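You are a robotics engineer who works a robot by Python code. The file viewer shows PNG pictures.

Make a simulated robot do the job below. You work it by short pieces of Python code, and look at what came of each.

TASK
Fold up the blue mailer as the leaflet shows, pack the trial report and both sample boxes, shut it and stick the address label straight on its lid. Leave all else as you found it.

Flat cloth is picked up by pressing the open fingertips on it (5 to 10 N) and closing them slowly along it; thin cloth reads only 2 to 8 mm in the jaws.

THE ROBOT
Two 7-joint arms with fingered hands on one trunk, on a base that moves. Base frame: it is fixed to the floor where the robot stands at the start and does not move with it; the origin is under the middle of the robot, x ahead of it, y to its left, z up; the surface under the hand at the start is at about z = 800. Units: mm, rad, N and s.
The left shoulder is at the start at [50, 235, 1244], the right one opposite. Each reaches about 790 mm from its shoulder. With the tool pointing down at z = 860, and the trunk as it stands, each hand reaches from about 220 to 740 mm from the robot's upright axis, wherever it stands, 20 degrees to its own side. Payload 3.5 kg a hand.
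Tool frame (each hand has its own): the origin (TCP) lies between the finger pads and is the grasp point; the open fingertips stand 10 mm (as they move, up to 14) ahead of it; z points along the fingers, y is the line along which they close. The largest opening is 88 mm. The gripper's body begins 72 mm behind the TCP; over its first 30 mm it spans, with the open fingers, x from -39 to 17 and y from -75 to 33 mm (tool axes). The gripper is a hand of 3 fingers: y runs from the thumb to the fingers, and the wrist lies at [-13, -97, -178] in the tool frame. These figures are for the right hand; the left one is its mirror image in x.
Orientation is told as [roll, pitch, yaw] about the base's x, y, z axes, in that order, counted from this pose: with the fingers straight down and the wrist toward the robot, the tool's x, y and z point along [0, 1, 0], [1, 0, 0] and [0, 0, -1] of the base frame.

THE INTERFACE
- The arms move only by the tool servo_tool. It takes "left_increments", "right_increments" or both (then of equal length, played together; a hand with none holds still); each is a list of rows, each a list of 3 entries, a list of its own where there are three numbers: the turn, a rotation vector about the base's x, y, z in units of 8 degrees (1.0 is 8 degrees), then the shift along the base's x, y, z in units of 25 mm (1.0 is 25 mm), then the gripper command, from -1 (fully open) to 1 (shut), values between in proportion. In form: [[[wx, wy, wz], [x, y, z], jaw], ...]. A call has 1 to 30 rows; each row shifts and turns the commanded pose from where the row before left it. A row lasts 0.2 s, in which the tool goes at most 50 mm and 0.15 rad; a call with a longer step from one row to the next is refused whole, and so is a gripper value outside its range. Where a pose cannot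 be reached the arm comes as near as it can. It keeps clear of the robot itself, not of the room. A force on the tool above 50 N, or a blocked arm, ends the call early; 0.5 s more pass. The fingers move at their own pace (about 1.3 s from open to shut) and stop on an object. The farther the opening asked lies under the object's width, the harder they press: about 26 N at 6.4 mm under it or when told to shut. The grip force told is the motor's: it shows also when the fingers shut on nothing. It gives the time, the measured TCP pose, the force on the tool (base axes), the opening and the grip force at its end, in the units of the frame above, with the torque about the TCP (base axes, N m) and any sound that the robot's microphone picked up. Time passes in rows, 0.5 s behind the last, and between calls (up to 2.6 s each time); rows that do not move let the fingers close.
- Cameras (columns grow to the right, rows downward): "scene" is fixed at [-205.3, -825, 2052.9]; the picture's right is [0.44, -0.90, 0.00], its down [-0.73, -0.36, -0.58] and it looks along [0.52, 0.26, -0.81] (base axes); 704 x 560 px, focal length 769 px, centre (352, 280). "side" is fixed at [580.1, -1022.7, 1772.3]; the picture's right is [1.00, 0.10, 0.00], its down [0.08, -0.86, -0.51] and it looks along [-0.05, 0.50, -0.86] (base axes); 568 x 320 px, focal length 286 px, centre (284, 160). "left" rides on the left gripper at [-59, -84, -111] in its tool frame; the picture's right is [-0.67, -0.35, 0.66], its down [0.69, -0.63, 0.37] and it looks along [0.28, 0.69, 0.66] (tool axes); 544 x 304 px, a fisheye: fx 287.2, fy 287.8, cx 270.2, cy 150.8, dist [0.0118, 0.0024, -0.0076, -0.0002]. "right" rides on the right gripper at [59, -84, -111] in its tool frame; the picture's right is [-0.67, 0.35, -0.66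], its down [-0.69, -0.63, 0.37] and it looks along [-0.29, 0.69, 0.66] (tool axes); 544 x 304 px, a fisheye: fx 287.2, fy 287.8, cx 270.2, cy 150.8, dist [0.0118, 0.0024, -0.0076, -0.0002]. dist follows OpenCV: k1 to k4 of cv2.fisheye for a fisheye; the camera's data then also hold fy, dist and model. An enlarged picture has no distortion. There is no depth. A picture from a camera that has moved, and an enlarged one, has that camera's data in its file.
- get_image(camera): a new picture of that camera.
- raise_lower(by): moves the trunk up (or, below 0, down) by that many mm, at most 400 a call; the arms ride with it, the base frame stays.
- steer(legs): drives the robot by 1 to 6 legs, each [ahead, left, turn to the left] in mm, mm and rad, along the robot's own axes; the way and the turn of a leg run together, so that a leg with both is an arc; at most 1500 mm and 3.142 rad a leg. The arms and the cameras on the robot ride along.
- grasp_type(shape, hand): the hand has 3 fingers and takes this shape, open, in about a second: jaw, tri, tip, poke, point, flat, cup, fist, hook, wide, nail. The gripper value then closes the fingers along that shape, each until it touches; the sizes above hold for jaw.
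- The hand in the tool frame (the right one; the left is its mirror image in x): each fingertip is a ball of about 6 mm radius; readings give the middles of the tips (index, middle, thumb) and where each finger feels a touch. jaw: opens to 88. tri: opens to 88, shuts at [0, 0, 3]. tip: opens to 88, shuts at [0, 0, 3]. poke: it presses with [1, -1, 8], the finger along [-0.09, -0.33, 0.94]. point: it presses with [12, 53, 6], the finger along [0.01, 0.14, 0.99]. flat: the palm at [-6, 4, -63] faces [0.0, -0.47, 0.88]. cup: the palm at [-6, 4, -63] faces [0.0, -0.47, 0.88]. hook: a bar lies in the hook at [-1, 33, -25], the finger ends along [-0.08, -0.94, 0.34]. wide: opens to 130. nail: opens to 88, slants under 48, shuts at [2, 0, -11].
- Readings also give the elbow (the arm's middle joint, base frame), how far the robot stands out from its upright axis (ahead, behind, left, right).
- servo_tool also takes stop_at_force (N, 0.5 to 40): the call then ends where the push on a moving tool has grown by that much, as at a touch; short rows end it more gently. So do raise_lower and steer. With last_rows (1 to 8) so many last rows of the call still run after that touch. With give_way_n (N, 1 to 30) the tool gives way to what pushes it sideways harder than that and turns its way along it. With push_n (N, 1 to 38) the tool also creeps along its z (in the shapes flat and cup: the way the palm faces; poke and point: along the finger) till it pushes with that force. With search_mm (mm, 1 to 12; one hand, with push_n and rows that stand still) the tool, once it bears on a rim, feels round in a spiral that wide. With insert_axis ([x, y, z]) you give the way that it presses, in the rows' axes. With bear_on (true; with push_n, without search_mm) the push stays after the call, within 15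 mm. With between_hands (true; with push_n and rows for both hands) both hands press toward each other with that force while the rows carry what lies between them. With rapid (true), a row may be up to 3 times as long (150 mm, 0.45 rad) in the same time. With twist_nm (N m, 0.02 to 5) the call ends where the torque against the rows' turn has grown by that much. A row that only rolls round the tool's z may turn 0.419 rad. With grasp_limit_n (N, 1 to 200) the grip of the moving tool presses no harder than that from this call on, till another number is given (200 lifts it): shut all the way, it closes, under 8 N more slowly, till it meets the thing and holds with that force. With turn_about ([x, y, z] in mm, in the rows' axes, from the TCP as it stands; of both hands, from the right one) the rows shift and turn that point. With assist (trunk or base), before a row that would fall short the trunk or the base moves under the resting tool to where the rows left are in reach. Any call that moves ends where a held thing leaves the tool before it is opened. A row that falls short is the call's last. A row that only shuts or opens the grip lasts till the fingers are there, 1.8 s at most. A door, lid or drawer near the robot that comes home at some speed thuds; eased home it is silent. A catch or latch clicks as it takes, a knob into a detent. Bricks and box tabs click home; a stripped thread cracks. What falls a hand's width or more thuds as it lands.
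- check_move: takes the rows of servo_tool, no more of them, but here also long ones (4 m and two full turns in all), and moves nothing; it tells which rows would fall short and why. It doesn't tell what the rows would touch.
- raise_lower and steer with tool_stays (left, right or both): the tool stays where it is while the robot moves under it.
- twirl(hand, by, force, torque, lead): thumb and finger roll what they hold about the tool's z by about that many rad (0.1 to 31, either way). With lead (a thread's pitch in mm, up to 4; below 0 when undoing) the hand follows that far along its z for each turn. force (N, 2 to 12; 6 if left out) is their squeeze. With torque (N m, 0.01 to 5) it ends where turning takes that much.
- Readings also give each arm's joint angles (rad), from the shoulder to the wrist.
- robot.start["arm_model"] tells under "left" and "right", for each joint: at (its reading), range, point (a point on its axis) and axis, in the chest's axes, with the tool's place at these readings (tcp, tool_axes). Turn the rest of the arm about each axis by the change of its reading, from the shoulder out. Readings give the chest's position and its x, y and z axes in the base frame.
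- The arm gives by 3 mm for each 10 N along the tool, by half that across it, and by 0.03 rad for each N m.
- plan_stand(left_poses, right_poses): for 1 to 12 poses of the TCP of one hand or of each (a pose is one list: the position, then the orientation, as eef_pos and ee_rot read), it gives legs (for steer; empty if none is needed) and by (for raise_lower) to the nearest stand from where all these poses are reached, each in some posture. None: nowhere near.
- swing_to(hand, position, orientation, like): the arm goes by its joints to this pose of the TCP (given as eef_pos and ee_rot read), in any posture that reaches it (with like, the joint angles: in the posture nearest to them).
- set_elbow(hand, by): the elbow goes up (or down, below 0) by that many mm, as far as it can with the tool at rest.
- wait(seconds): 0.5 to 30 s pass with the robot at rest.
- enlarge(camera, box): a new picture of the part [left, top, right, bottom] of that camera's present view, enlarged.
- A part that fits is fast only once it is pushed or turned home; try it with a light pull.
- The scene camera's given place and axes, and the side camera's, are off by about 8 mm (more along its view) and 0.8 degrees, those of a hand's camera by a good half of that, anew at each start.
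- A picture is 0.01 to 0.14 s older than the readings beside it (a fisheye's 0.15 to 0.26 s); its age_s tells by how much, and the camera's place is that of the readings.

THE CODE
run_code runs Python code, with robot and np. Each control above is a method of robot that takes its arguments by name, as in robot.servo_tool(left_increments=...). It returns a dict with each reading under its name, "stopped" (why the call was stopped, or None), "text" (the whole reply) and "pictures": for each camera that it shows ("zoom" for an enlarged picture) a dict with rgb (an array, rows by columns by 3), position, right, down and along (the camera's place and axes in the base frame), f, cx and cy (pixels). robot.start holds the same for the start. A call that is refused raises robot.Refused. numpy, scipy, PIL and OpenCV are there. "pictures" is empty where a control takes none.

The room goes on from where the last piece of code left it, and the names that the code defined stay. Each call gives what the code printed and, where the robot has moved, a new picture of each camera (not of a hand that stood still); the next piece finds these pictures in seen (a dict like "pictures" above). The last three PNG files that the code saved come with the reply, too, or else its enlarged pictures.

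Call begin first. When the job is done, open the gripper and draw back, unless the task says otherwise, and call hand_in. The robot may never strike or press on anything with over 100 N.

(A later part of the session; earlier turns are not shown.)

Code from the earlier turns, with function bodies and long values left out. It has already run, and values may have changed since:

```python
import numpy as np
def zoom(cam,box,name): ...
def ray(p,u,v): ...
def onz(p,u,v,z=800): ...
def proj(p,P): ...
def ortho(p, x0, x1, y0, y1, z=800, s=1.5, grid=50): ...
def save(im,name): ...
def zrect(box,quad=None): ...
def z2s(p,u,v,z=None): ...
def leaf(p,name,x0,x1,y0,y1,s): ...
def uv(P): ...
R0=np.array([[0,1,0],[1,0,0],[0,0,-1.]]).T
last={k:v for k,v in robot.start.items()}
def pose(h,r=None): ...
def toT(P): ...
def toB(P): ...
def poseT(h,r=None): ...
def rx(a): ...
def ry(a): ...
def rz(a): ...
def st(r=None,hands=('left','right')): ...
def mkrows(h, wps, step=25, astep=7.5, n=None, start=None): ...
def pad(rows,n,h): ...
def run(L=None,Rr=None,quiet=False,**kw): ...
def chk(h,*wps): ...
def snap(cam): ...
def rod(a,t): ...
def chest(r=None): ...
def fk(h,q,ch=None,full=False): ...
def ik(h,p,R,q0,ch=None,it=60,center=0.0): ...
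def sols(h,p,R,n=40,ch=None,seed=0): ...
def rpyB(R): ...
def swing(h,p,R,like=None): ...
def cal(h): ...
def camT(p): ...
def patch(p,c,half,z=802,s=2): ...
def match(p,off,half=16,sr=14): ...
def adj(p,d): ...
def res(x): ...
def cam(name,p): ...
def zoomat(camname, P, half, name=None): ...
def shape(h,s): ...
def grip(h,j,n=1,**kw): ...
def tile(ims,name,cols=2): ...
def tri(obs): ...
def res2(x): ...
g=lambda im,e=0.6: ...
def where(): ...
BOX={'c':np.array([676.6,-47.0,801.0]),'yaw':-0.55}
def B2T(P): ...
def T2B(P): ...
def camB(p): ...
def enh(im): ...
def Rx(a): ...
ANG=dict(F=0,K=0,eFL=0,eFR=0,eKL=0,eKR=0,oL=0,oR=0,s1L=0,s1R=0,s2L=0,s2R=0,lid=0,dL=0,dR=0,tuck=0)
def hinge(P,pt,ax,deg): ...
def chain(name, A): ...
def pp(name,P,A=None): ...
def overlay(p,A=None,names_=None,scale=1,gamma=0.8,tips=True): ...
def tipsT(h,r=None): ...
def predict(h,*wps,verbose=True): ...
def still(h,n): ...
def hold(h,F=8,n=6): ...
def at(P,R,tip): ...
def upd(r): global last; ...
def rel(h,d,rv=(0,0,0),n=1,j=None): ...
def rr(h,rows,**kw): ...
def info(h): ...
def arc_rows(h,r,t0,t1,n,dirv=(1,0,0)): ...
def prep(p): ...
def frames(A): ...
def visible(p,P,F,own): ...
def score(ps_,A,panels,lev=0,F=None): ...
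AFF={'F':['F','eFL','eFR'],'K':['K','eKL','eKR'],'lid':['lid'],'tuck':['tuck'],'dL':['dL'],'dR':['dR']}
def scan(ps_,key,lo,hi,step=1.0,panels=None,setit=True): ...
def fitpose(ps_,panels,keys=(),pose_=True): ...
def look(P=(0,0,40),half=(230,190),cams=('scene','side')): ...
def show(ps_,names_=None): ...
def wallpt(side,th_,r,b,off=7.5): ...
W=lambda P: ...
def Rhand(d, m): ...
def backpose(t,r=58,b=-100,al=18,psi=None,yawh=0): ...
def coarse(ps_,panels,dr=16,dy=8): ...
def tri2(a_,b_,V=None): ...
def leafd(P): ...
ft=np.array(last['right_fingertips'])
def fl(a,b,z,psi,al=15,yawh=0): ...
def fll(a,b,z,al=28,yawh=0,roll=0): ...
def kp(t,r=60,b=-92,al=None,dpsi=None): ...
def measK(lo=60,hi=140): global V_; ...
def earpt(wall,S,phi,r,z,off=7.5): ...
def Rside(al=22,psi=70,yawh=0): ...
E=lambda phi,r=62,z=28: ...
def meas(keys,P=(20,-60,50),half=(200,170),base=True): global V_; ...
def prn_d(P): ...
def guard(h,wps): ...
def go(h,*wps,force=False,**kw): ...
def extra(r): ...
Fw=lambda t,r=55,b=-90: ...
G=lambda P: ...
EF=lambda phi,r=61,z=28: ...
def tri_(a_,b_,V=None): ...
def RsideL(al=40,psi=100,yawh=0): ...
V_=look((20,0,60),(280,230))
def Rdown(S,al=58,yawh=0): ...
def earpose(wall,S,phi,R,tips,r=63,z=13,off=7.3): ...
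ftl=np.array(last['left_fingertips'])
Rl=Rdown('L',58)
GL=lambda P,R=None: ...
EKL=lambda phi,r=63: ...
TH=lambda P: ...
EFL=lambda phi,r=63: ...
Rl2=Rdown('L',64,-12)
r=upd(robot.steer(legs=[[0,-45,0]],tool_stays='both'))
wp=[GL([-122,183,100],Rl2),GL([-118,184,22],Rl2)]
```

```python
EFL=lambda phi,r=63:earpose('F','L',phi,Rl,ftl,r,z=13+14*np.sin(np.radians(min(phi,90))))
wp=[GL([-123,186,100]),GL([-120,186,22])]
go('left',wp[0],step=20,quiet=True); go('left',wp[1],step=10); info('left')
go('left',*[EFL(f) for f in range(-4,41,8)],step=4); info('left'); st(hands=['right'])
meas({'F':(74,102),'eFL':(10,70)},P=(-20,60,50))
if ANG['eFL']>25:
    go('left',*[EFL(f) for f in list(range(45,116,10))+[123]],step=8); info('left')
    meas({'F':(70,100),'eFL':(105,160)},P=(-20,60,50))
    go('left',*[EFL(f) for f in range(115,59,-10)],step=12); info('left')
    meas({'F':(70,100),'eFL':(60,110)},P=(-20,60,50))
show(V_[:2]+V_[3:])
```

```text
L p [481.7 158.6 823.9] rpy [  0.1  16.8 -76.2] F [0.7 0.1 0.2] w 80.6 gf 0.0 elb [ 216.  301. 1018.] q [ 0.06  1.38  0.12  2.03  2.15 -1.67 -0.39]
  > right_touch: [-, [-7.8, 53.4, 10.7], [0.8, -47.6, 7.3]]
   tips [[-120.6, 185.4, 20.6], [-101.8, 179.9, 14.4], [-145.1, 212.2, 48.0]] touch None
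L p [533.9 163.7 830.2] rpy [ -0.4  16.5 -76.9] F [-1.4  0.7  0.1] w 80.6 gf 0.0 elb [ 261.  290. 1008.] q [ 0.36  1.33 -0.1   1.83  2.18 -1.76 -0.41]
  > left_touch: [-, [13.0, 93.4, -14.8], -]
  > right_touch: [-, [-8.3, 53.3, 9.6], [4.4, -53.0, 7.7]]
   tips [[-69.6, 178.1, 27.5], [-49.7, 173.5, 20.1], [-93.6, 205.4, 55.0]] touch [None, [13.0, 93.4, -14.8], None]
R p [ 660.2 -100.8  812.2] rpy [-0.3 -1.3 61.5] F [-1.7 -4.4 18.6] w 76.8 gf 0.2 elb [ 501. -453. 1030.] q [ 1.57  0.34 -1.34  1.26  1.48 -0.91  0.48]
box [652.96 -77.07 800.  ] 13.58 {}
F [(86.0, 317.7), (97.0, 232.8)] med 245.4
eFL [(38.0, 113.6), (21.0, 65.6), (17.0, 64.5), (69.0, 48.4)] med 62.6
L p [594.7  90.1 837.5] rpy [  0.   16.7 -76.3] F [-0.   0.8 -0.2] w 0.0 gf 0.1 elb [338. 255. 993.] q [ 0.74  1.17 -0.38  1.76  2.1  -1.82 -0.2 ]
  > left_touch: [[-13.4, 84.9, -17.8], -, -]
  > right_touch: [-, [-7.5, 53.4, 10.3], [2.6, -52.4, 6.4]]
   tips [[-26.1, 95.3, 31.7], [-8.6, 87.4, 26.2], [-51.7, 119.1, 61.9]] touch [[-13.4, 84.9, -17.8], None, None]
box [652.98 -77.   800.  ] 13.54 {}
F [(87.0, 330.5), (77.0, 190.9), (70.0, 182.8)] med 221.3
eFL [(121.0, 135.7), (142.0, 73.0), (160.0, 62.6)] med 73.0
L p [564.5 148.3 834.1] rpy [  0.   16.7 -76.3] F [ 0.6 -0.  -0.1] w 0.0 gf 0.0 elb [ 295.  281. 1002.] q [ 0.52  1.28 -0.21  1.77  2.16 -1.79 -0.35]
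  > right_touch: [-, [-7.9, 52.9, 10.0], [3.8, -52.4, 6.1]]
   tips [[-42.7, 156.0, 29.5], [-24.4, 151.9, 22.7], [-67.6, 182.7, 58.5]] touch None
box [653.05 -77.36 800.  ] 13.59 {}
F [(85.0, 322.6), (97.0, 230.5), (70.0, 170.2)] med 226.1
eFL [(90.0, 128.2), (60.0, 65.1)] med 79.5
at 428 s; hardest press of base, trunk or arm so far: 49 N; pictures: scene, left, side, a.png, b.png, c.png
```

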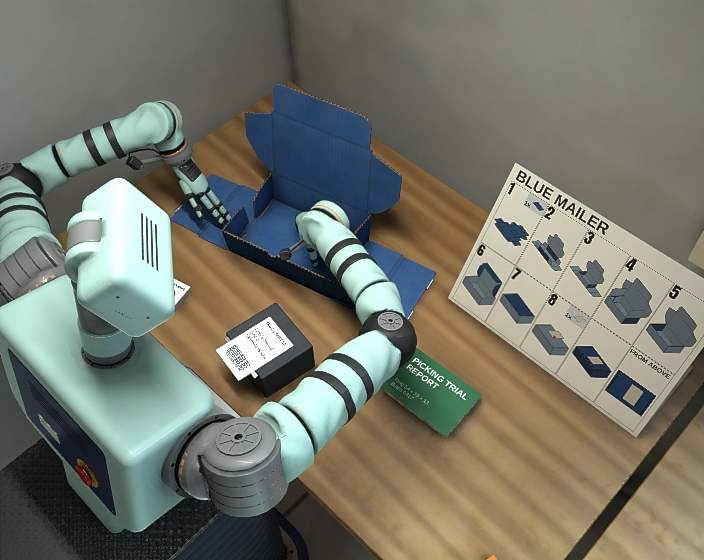

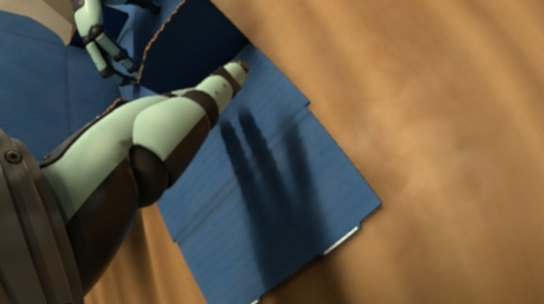

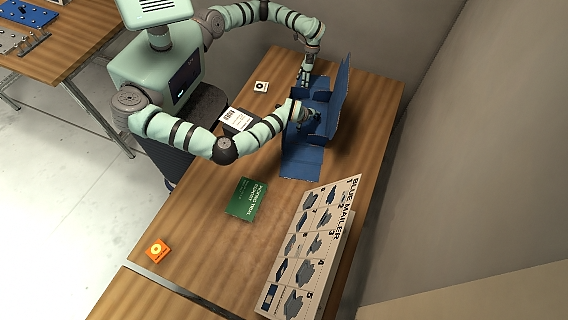

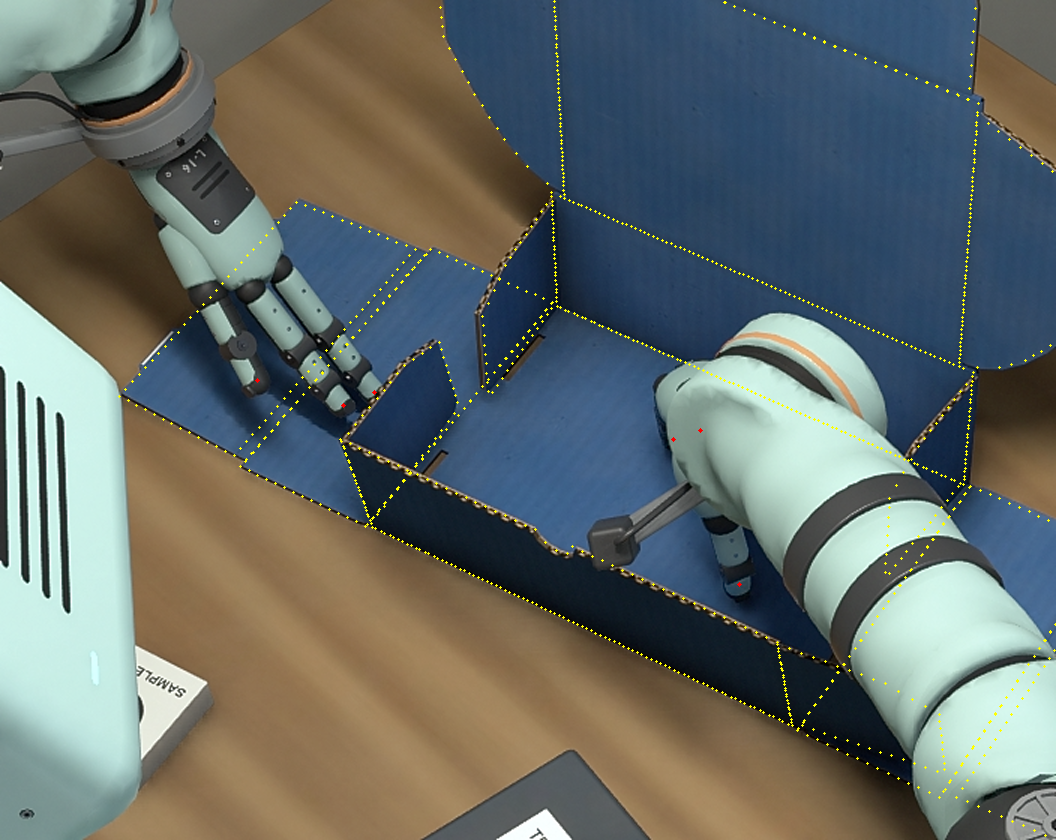

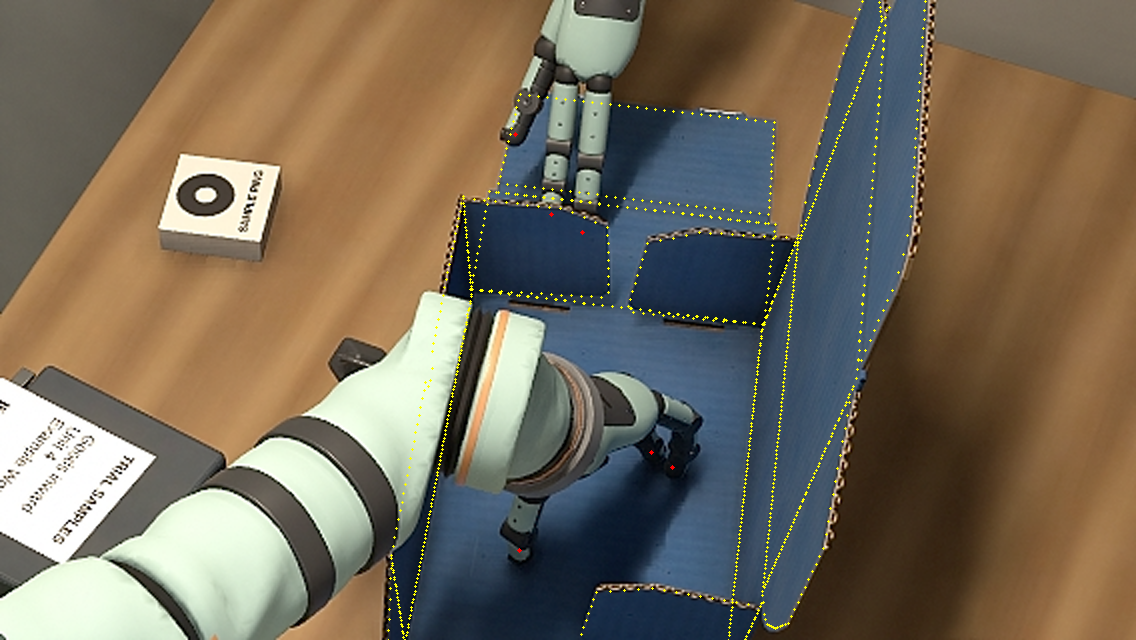

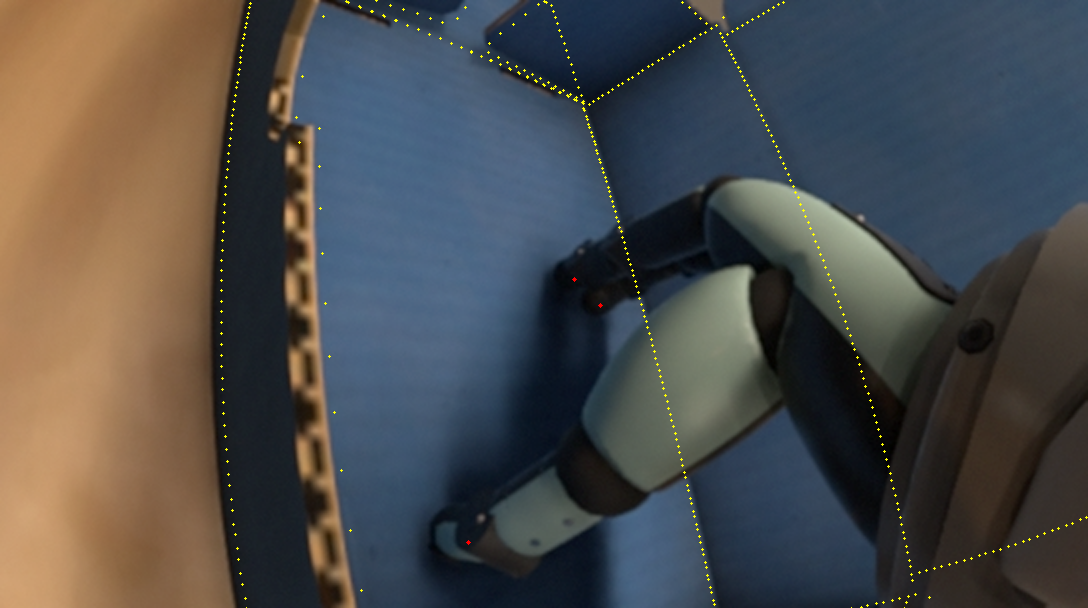

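```python
p,R=poseT('right')
go('right',(p+[0,0,8],R),step=4,quiet=True); go('right',(p+[0,0,112],R),step=20,quiet=True)
Rr0=Rdown('R',58)
go('right',(at(B2T([-60,-190,120]),Rr0,ft[0]),Rr0),step=25,astep=6)
shape('right','flat')
p,R=poseT('left'); go('left',(p+[0,0,95],R),step=20,quiet=True)
RhL=rz(BOX['yaw']-50)@R0
go('left',(B2T([-15,100,125]),RhL),step=20,astep=6)
shape('left','jaw'); grip('left',-1,quiet=True)
go('left',(B2T([0,22,120]),RhL),step=20,quiet=True)
go('left',(B2T([0,22,28]),RhL),step=15,quiet=True)
go('left',(B2T([0,22,5]),RhL),step=3,stop_at_force=4,quiet=True)
hold('left',18,8); info('left')
ft=np.array(last['right_fingertips']); print(ft)
meas({'F':(74,100),'K':(74,100),'eFR':(-10,40),'eKR':(70,110)},P=(0,-60,50)); show(V_[:2])
```

```text
R p [ 667.9 -355.8  922. ] rpy [  0.3  16.3 103.5] F [-0.6  0.5 -0.2] w 82.0 gf 0.1 elb [ 482. -598. 1100.] q [ 1.6   0.85 -1.13  1.4   2.38 -1.74 -0.4 ]
right flat [[10.0, 80.2, -18.3], [-8.5, 85.2, -11.6], [42.4, 41.7, -36.2]] 0.0
L p [614.9  16.8 926.3] rpy [  0.1   0.1 -36.2] F [-0.2 -0.2 -0.3] w 0.0 gf 0.1 elb [ 338.  269. 1026.] q [ 0.79  1.27 -0.32  2.07  1.78 -1.47  0.63]
left jaw [[-5.2, 49.5, 2.4], [8.5, 51.4, 2.4], [-11.8, -43.1, 3.4]] 83.8
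L p [648.1 -56.7 810. ] rpy [  0.6  -1.8 -36.3] F [-3.6  2.9 19.5] w 87.8 gf 0.0 elb [367. 208. 938.] q [ 0.78  0.94 -0.56  1.92  1.31 -1.33  0.62]
  > left_touch: [-, [7.8, 51.3, 10.0], [-0.3, -51.2, 6.3]]
   tips [[28.0, -20.0, 9.1], [38.7, -11.2, 8.4], [-31.6, 58.7, 7.9]] touch [None, [7.8, 51.3, 10.0], [-0.3, -51.2, 6.3]]
[[  9.6  81.4 -20.8]
 [ -9.5  88.8 -17.5]
 [ 34.6  48.3 -39. ]]
box [652.95 -76.97 800.  ] 13.68 {}
F [(85.0, 411.2)] med 279.4
K [(83.0, 428.0)] med 328.5
eFR [(5.0, 81.9), (36.0, 19.9)] med 31.1
eKR [(90.0, 139.2)] med 85.1
at 449 s; hardest press of base, trunk or arm so far: 49 N; pictures: scene, right, left, side, a.png, b.png
```

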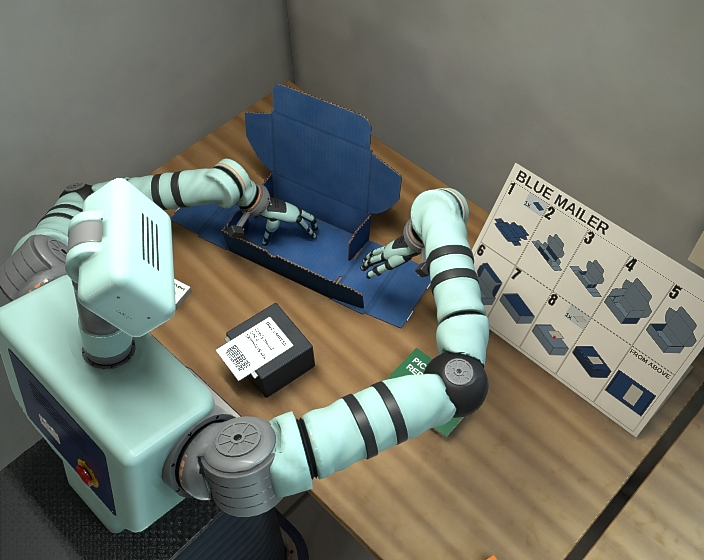

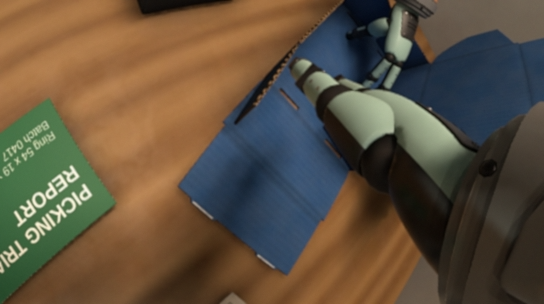

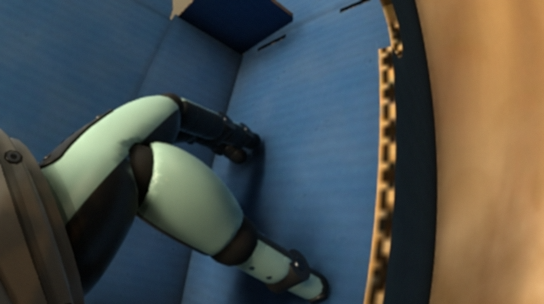

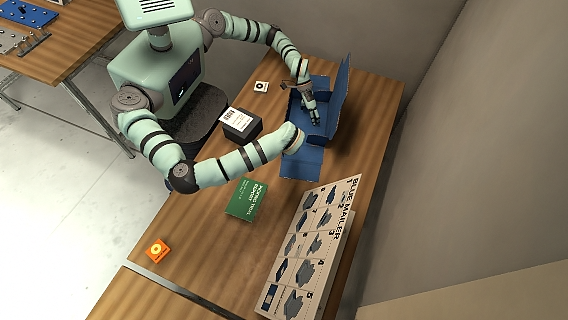

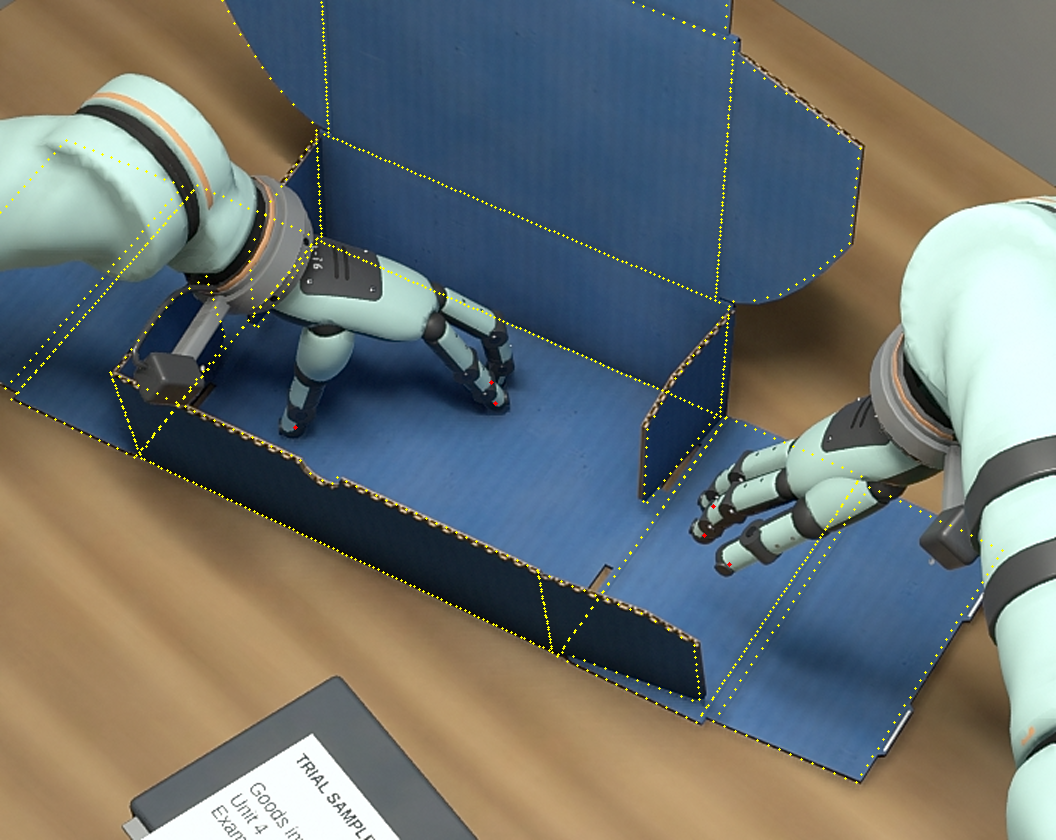

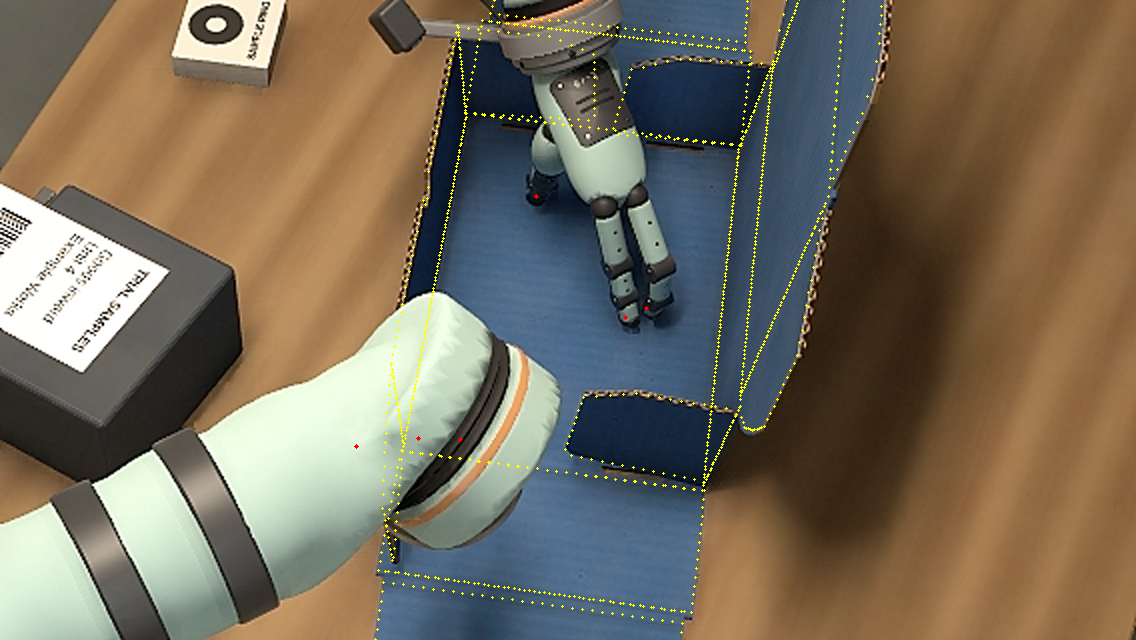

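```python
GR=lambda P,R=None:(at(B2T(P),Rr0 if R is None else R,ft[0]),Rr0 if R is None else R)
EFR=lambda phi,r=63:earpose('F','R',phi,Rr0,ft,r,z=12+10*np.sin(np.radians(min(phi,90))))
go('right',GR([-120,-186,100]),step=20,quiet=True); go('right',GR([-118,-186,21]),step=10); info('right')
go('right',*[EFR(f) for f in range(-4,41,8)],step=4); info('right'); st(hands=['left'])
meas({'F':(74,102),'eFR':(10,70)},P=(-20,-60,50))
if ANG['eFR']>25:
    go('right',*[EFR(f) for f in list(range(45,116,10))+[124]],step=8); info('right')
    meas({'F':(70,100),'eFR':(105,160)},P=(-20,-60,50))
    go('right',*[EFR(f) for f in range(115,59,-10)],step=12); info('right')
    meas({'F':(70,100),'eFR':(60,110)},P=(-20,-60,50))
show(V_[:3])
```

```text
R p [ 611.1 -365.   824. ] rpy [ -0.1  16.8 103.8] F [-0.3  0.2  0.2] w 80.6 gf 0.0 elb [ 458. -628. 1039.] q [ 1.37  0.92 -1.14  1.66  2.11 -1.53 -0.39]
  > left_touch: [-, [6.9, 53.3, 10.1], [0.1, -49.6, 6.3]]
   tips [[-118.6, -186.0, 20.4], [-99.5, -179.9, 15.1], [-143.5, -212.5, 47.4]] touch None
R p [ 659.  -346.2  826.5] rpy [ -0.1  16.8 103.5] F [-0.  -0.6  0.4] w 80.6 gf 0.1 elb [ 479. -590. 1041.] q [ 1.43  0.78 -1.14  1.41  2.15 -1.58 -0.48]
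  > left_touch: [-, [7.2, 51.6, 8.8], [-2.9, -52.9, 6.3]]
  > right_touch: [-, [-13.0, 95.3, -15.4], -]
   tips [[-67.2, -179.1, 22.9], [-47.1, -173.7, 16.5], [-92.3, -205.5, 49.8]] touch [None, [-13.0, 95.3, -15.4], None]
L p [648.4 -56.8 809.7] rpy [  0.6  -1.1 -36.3] F [-1.4  3.6 16.7] w 78.0 gf 0.0 elb [367. 206. 938.] q [ 0.79  0.94 -0.56  1.92  1.32 -1.35  0.62]
box [653.01 -76.74 800.  ] 13.77 {}
F [(86.0, 333.6), (78.0, 245.4), (94.0, 244.6)] med 239.9
eFR [(38.0, 63.7), (17.0, 36.2), (10.0, 33.3), (60.0, 30.4)] med 36.0
R p [ 678.1 -250.8  832.4] rpy [ -0.1  16.7 103.3] F [-0.2  0.9 -0.1] w 80.6 gf 0.1 elb [ 503. -501. 1041.] q [ 1.54  0.49 -1.16  1.13  2.12 -1.59 -0.44]
  > left_touch: [-, [7.2, 53.0, 9.0], [-3.4, -53.0, 6.8]]
  > right_touch: [[13.2, 84.7, -15.6], -, -]
   tips [[-25.3, -95.8, 26.4], [-6.7, -85.5, 22.2], [-51.3, -117.3, 55.8]] touch [[13.2, 84.7, -15.6], None, None]
box [653.04 -76.82 800.  ] 13.63 {}
F [(86.0, 275.7), (97.0, 216.0), (73.0, 197.5)] med 208.4
eFR [(123.0, 65.9), (160.0, 23.4), (145.0, 23.3)] med 30.8
R p [ 673.7 -318.6  828.1] rpy [ -0.1  16.4 103.9] F [-0.  -0.2 -0.5] w 80.6 gf 0.1 elb [ 490. -562. 1040.] q [ 1.47  0.68 -1.14  1.27  2.16 -1.59 -0.5 ]
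  > left_touch: [-, [6.8, 51.8, 10.1], [-3.5, -53.1, 6.2]]
   tips [[-47.8, -157.4, 25.7], [-27.6, -150.2, 18.4], [-71.8, -182.6, 51.9]] touch None
box [653.83 -80.13 800.  ] 13.45 {}
F [(86.0, 336.4), (97.0, 236.1)] med 230.6
eFR [(92.0, 104.0), (75.0, 35.6), (60.0, 34.2), (65.0, 33.0)] med 56.3
at 469 s; hardest press of base, trunk or arm so far: 49 N; pictures: scene, right, left, side, a.png, b.png, c.png
```

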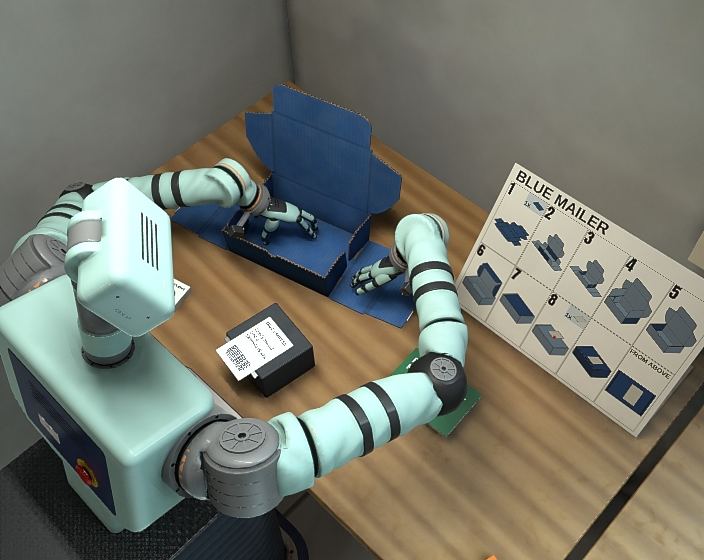

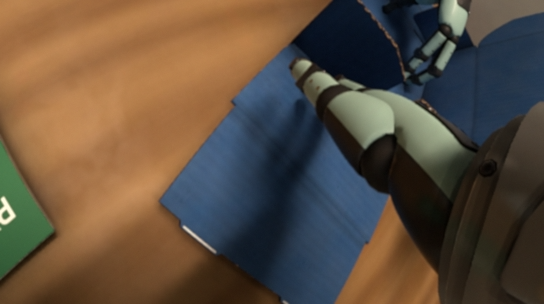

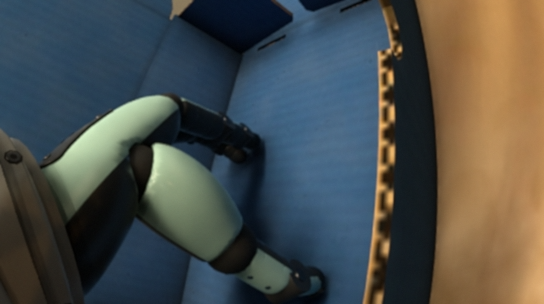

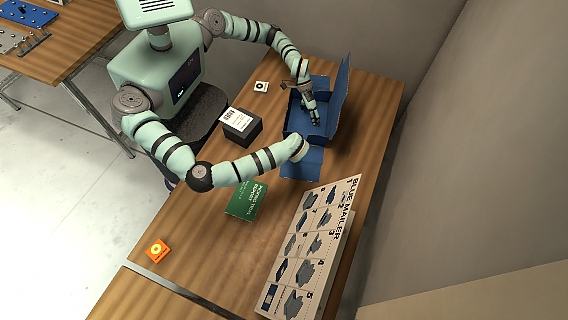

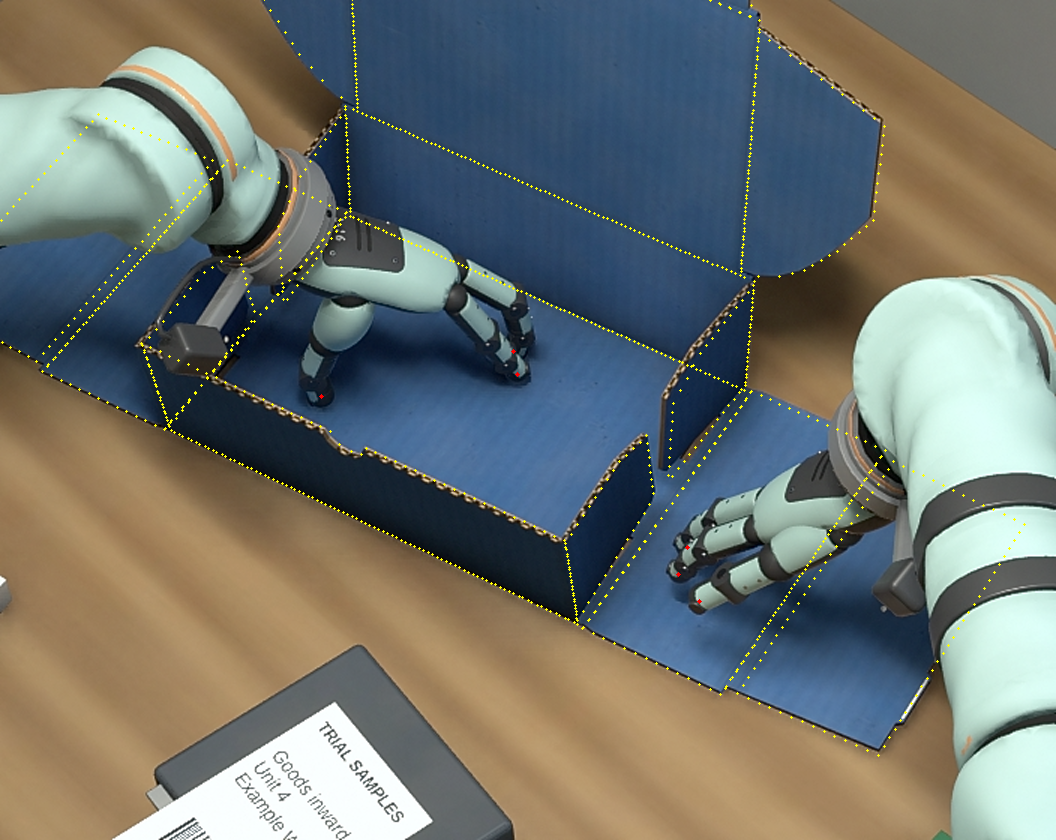

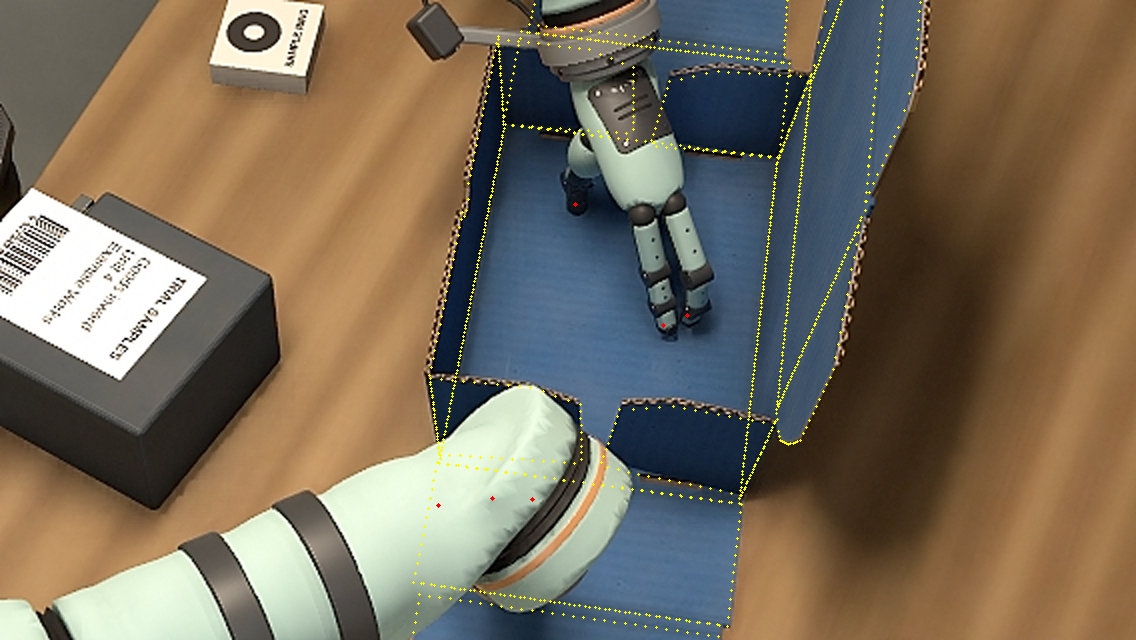

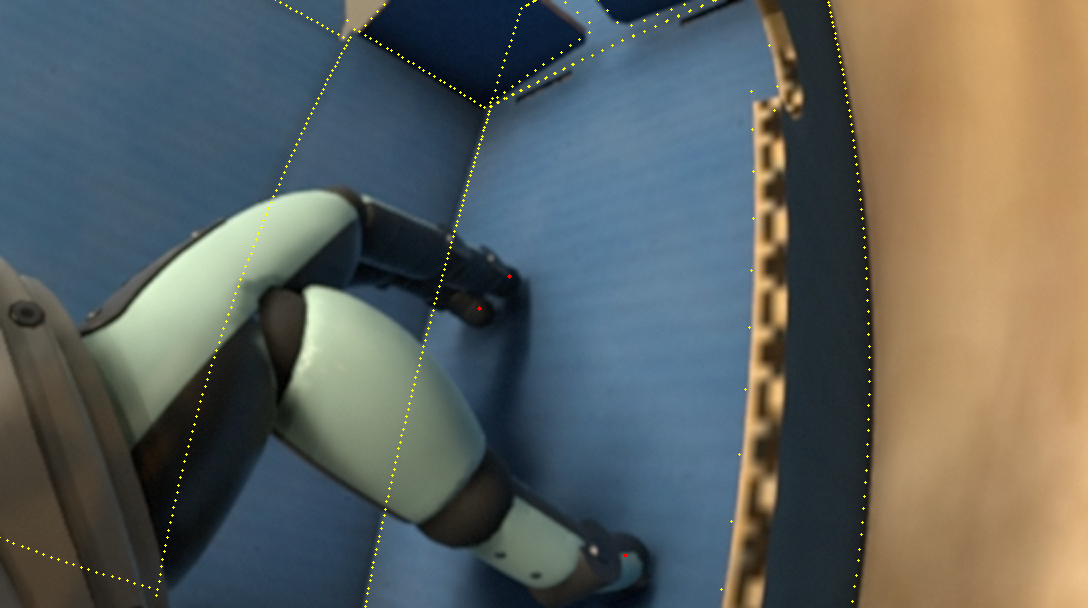

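```python
BOX['c']=np.array([653.0,-76.9,800.]); BOX['yaw']=13.65
def Rj(S,tilt=0,yaw=90):
    # jaw-type hand, wrist to the outside; tilt>0: fingers point inward
    sb=1 if S=='L' else -1
    return rz(BOX['yaw']-sb*yaw)@ry(-tilt)@R0
p,R=poseT('right')
go('right',(p+[10,-50,60],R),step=20,quiet=True)
Rn=Rj('R',7,82)
go('right',(B2T([-5,-262,90]),Rn),step=20,quiet=True)
shape('right','nail'); grip('right',0.0,quiet=True); upd(robot.wait(seconds=0.6)); print(last['right_fingertips'])
tip=np.array(last['right_fingertips'][2])
go('right',(at(B2T([-3,-290,22]),Rn,tip),Rn),step=15); info('right')
p,R=poseT('right')
go('right',(p-[0,0,22],Rn),step=1.5,stop_at_force=2)
rr('right',still('right',4),push_n=3); info('right')
z=zoomat('right',tipsT('right')[2],45); save(overlay(z,scale=1.5),'a.png')
```

```text
right nail [[1.5, 49.7, 2.6], [-8.2, -2.6, -33.9], [9.6, -42.4, 4.3]] 84.2
  > left_touch: [-, [7.8, 53.3, 8.3], [-4.5, -51.5, 5.6]]
[[1.3, 28.2, -10.9], [-8.0, -2.4, -40.4], [0.3, -28.9, -12.4]]
R p [ 715.2 -328.7  813.6] rpy [ 0.2 -6.8 95.8] F [ 0.3 -0.1  0. ] w 43.7 gf 0.0 elb [ 477. -563.  997.] q [ 1.31  0.63 -0.9   0.96  2.35 -1.51 -0.84]
  > left_touch: [-, [7.6, 52.2, 9.0], [-3.8, -52.0, 6.9]]
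   tips [[3.4, -232.7, 27.8], [8.1, -267.6, 53.4], [-3.4, -289.2, 22.5]] touch None
R p [ 715.9 -327.5  798.5] rpy [-0.2 -7.1 95.5] F [ 0.4 -0.1  0.7] w 43.7 gf 0.1 elb [ 474. -560.  988.] q [ 1.29  0.61 -0.9   0.95  2.32 -1.48 -0.87]
STOPPED stopped in row 12 (right hand): the force on the tool changed by as much as was asked; the commanded pose now lies on the row's line, as far along as the tool got
  > left_touch: [-, [7.2, 52.1, 9.0], [-4.3, -52.2, 5.7]]
  > right_touch: [-, -, [-3.3, -25.5, -4.1]]
R p [ 715.9 -327.8  798.3] rpy [-0.3 -7.  95.4] F [-0.3  0.6  1.8] w 43.7 gf 0.0 elb [ 476. -557.  990.] q [ 1.29  0.61 -0.9   0.94  2.32 -1.48 -0.87]
  > left_touch: [-, [6.6, 52.7, 9.3], [-4.5, -51.3, 6.0]]
  > right_touch: [-, -, [-1.6, -24.9, -3.7]]
   tips [[4.4, -232.1, 12.5], [8.6, -267.0, 38.2], [-2.4, -287.6, 6.9]] touch [None, None, [-1.6, -24.9, -3.7]]
at 483 s; hardest press of base, trunk or arm so far: 49 N; pictures: scene, right, side, a.png
```

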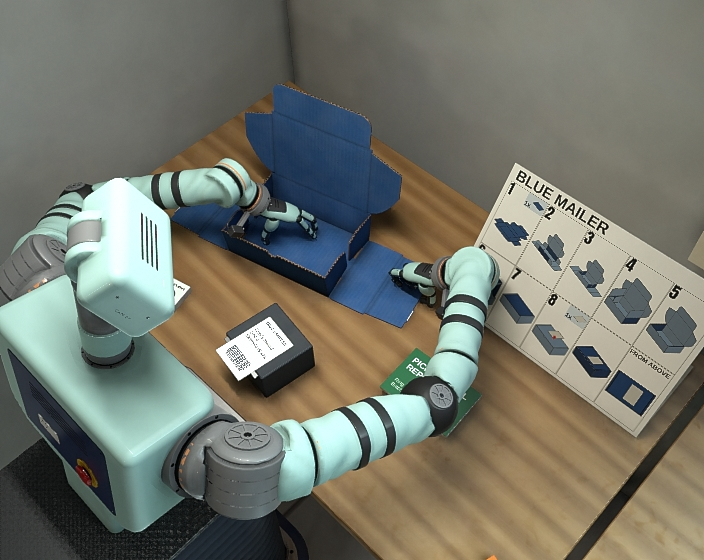

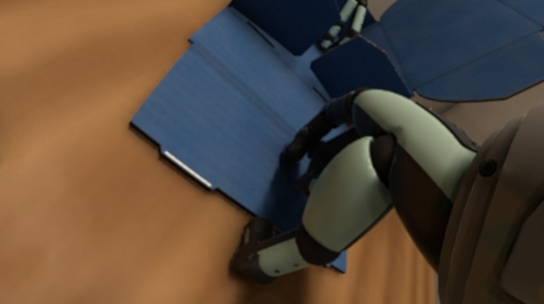

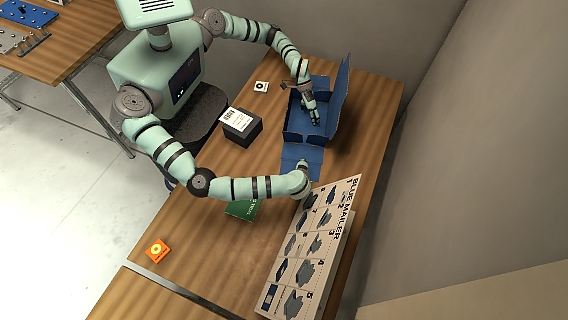

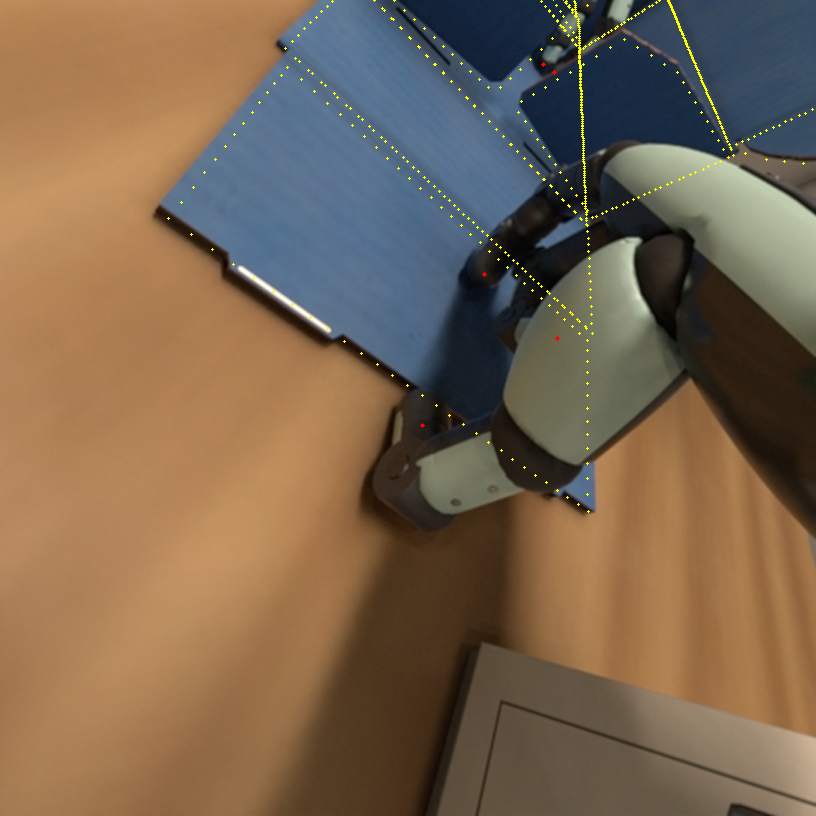

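```python
def bdir(v): return rz(BOX['yaw'])@np.array(v,float)
def fB(h,r=None):
    r=r or last; f=r.get(h+'_mean force',r[h+'_force']); return toT(f)@rz(BOX['yaw'])
_upd2=upd
def upd(r):
    global last
    last={k:v for k,v in last.items() if not k.endswith('_mean force')}
    return _upd2(r)
def engage(h,S,target=6.5):
    sb=1 if S=='L' else -1
    d=abs(T2B(tipsT(h)[2])[1])-275.5-4.5
    rr(h,rel(h,bdir([0,-sb*d,0]),n=4)+still(h,2),push_n=3,quiet=True)
    for k in range(7):
        F=fB(h); print('  F',F,'tip',T2B(tipsT(h)[2]),last.get(h+'_touch'))
        if sb*F[1]>target: break
        rr(h,rel(h,bdir([0,-sb*1.3,0]),n=1)+still(h,3),push_n=3,quiet=True)
engage('right','R')
def lift_rows(h,S,t0,t1,n,r=154.3,co=0.5):
    sb=1 if S=='L' else -1; rows=[]; ts=np.radians(np.linspace(t0,t1,n+1))
    for a,b in zip(ts[:-1],ts[1:]):
        rows+=rel(h,bdir([0,sb*r*(np.cos(b)-np.cos(a)),r*(np.sin(b)-np.sin(a))]),rv=bdir([sb*np.degrees(b-a)*co,0,0]))
    return rows
def nailvec(h):
    p,R=poseT(h); return [float(x) for x in toB(R@(np.array(last[h+'_fingertips'][2])+[0,3.7,6.3]))]
rr('right',lift_rows('right','R',0,6,6)+still('right',3),turn_about=nailvec('right')); info('right'); print(fB('right'))
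meas({'oR':(-2,20)},P=(0,-160,40),base=False); show(V_[1:2]+V_[3:])
```

```text
F [ 0.06 -5.54  2.14] tip [  -1.27 -283.97    6.84] [None, None, [1.8, -25.9, -6.1]]
  F [ 0.34 -8.3   2.03] tip [  -0.21 -284.01    7.89] [None, None, [2.5, -26.4, -5.8]]
R p [ 715.2 -322.7  813.4] rpy [-0.7 -4.  95.5] F [ 2.2 -8.4  0.8] w 43.6 gf 0.0 elb [ 482. -558. 1002.] q [ 1.32  0.63 -0.92  1.01  2.28 -1.48 -0.79]
  > left_touch: [-, [6.7, 52.7, 8.3], [-4.6, -52.7, 6.2]]
  > right_touch: [-, -, [6.0, -25.6, -4.5]]
   tips [[4.9, -226.2, 26.2], [9.2, -259.7, 53.6], [-2.1, -283.0, 22.7]] touch [None, None, [6.0, -25.6, -4.5]]
[ 0.64 -7.25  0.35]
oR [(3.0, 144.8), (16.0, 104.3), (20.0, 104.0)] med 108.1
at 490 s; hardest press of base, trunk or arm so far: 49 N; pictures: scene, right, side, a.png, b.png
```

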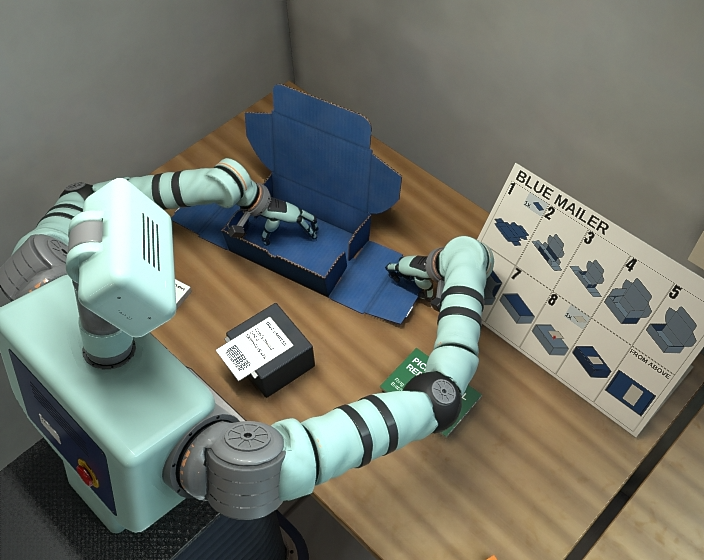

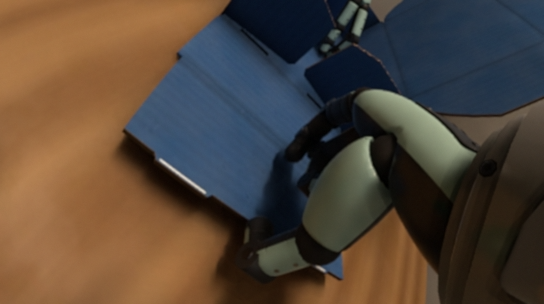

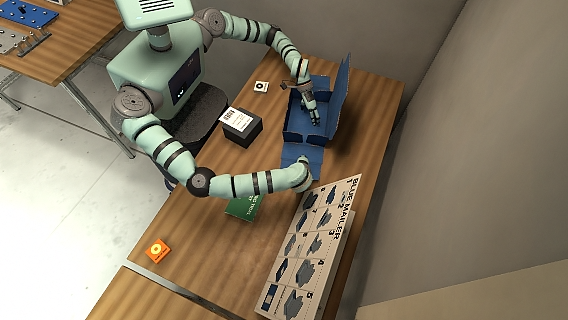

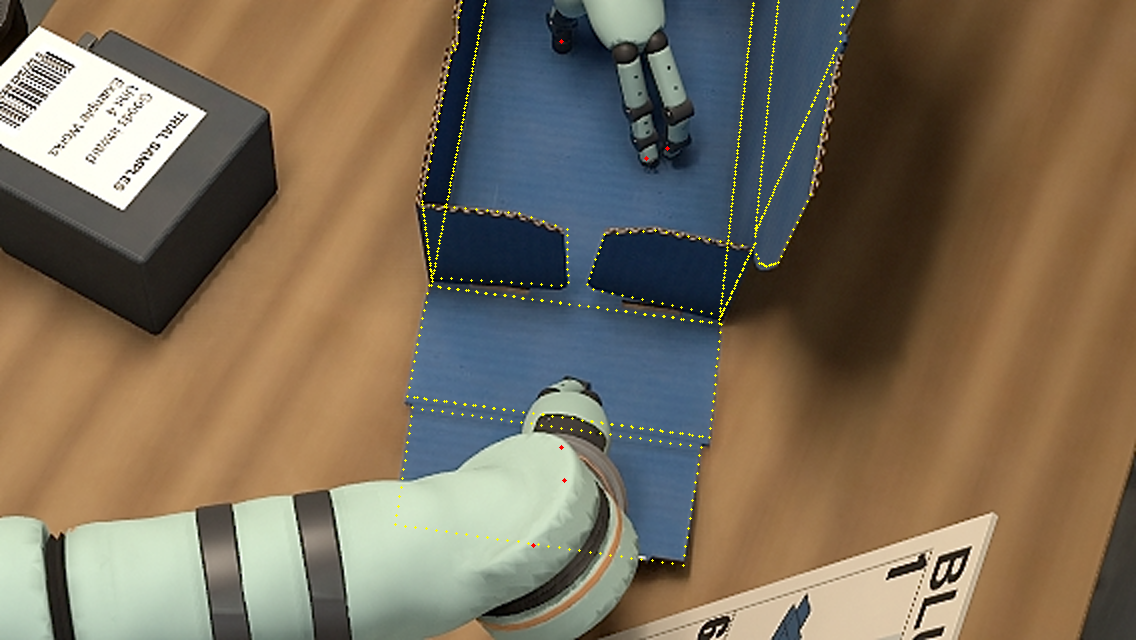

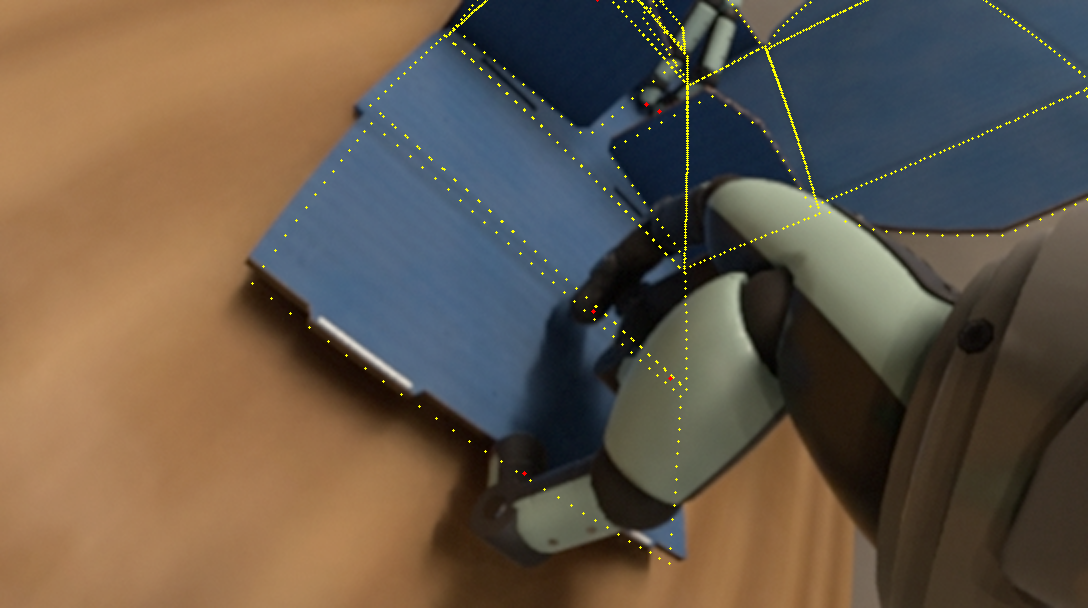

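```python
def lift(h,S,stages,co=0.6):
    sb=1 if S=='L' else -1
    for t0,t1 in stages:
        rr(h,lift_rows(h,S,t0,t1,max(3,int((t1-t0)/2.5)),co=co)+still(h,3),turn_about=nailvec(h),quiet=True)
        F=fB(h); t=np.radians(t1); Fr=sb*F[1]*np.cos(t)+F[2]*np.sin(t); Ft=-sb*F[1]*np.sin(t)+F[2]*np.cos(t)
        print(t1,'Fr %.1f Ft %.1f'%(Fr,Ft),'tip',T2B(tipsT(h)[2]),last.get(h+'_touch'),'elb',np.round(toT(last[h+'_elbow'])),last['stopped'])
        if not last.get(h+'_touch') or last['stopped']: break
        if Fr<5: rr(h,rel(h,bdir([0,-sb*np.cos(t),-np.sin(t)])*1.5)+still(h,1),quiet=True)
lift('right','R',[(6,15),(15,25),(25,35),(35,45),(45,55),(55,65)])
AFF['oR']=['oR'];
meas({'oR':(0,80)},P=(0,-160,60),base=False); scan(V_,'s1R',-30,60); show(V_[:2]+V_[3:])
```

```text
15 Fr 5.3 Ft -0.2 tip [  -2.63 -274.84   46.89] [None, None, [4.2, -24.7, -4.6]] elb [ 484. -559. 1018.] None
25 Fr 0.2 Ft -0.2 tip [  -2.91 -262.58   72.44] None elb [ 493. -551. 1039.] None
oR [(72.0, 113.6), (3.0, 110.7), (65.0, 97.1), (59.0, 88.1)] med 78.9
s1R [(-2.0, 93.2), (-11.0, 56.3), (14.0, 55.8), (-27.0, 55.3)] med 44.0
at 496 s; hardest press of base, trunk or arm so far: 49 N; pictures: scene, right, side, a.png, b.png, c.png
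```

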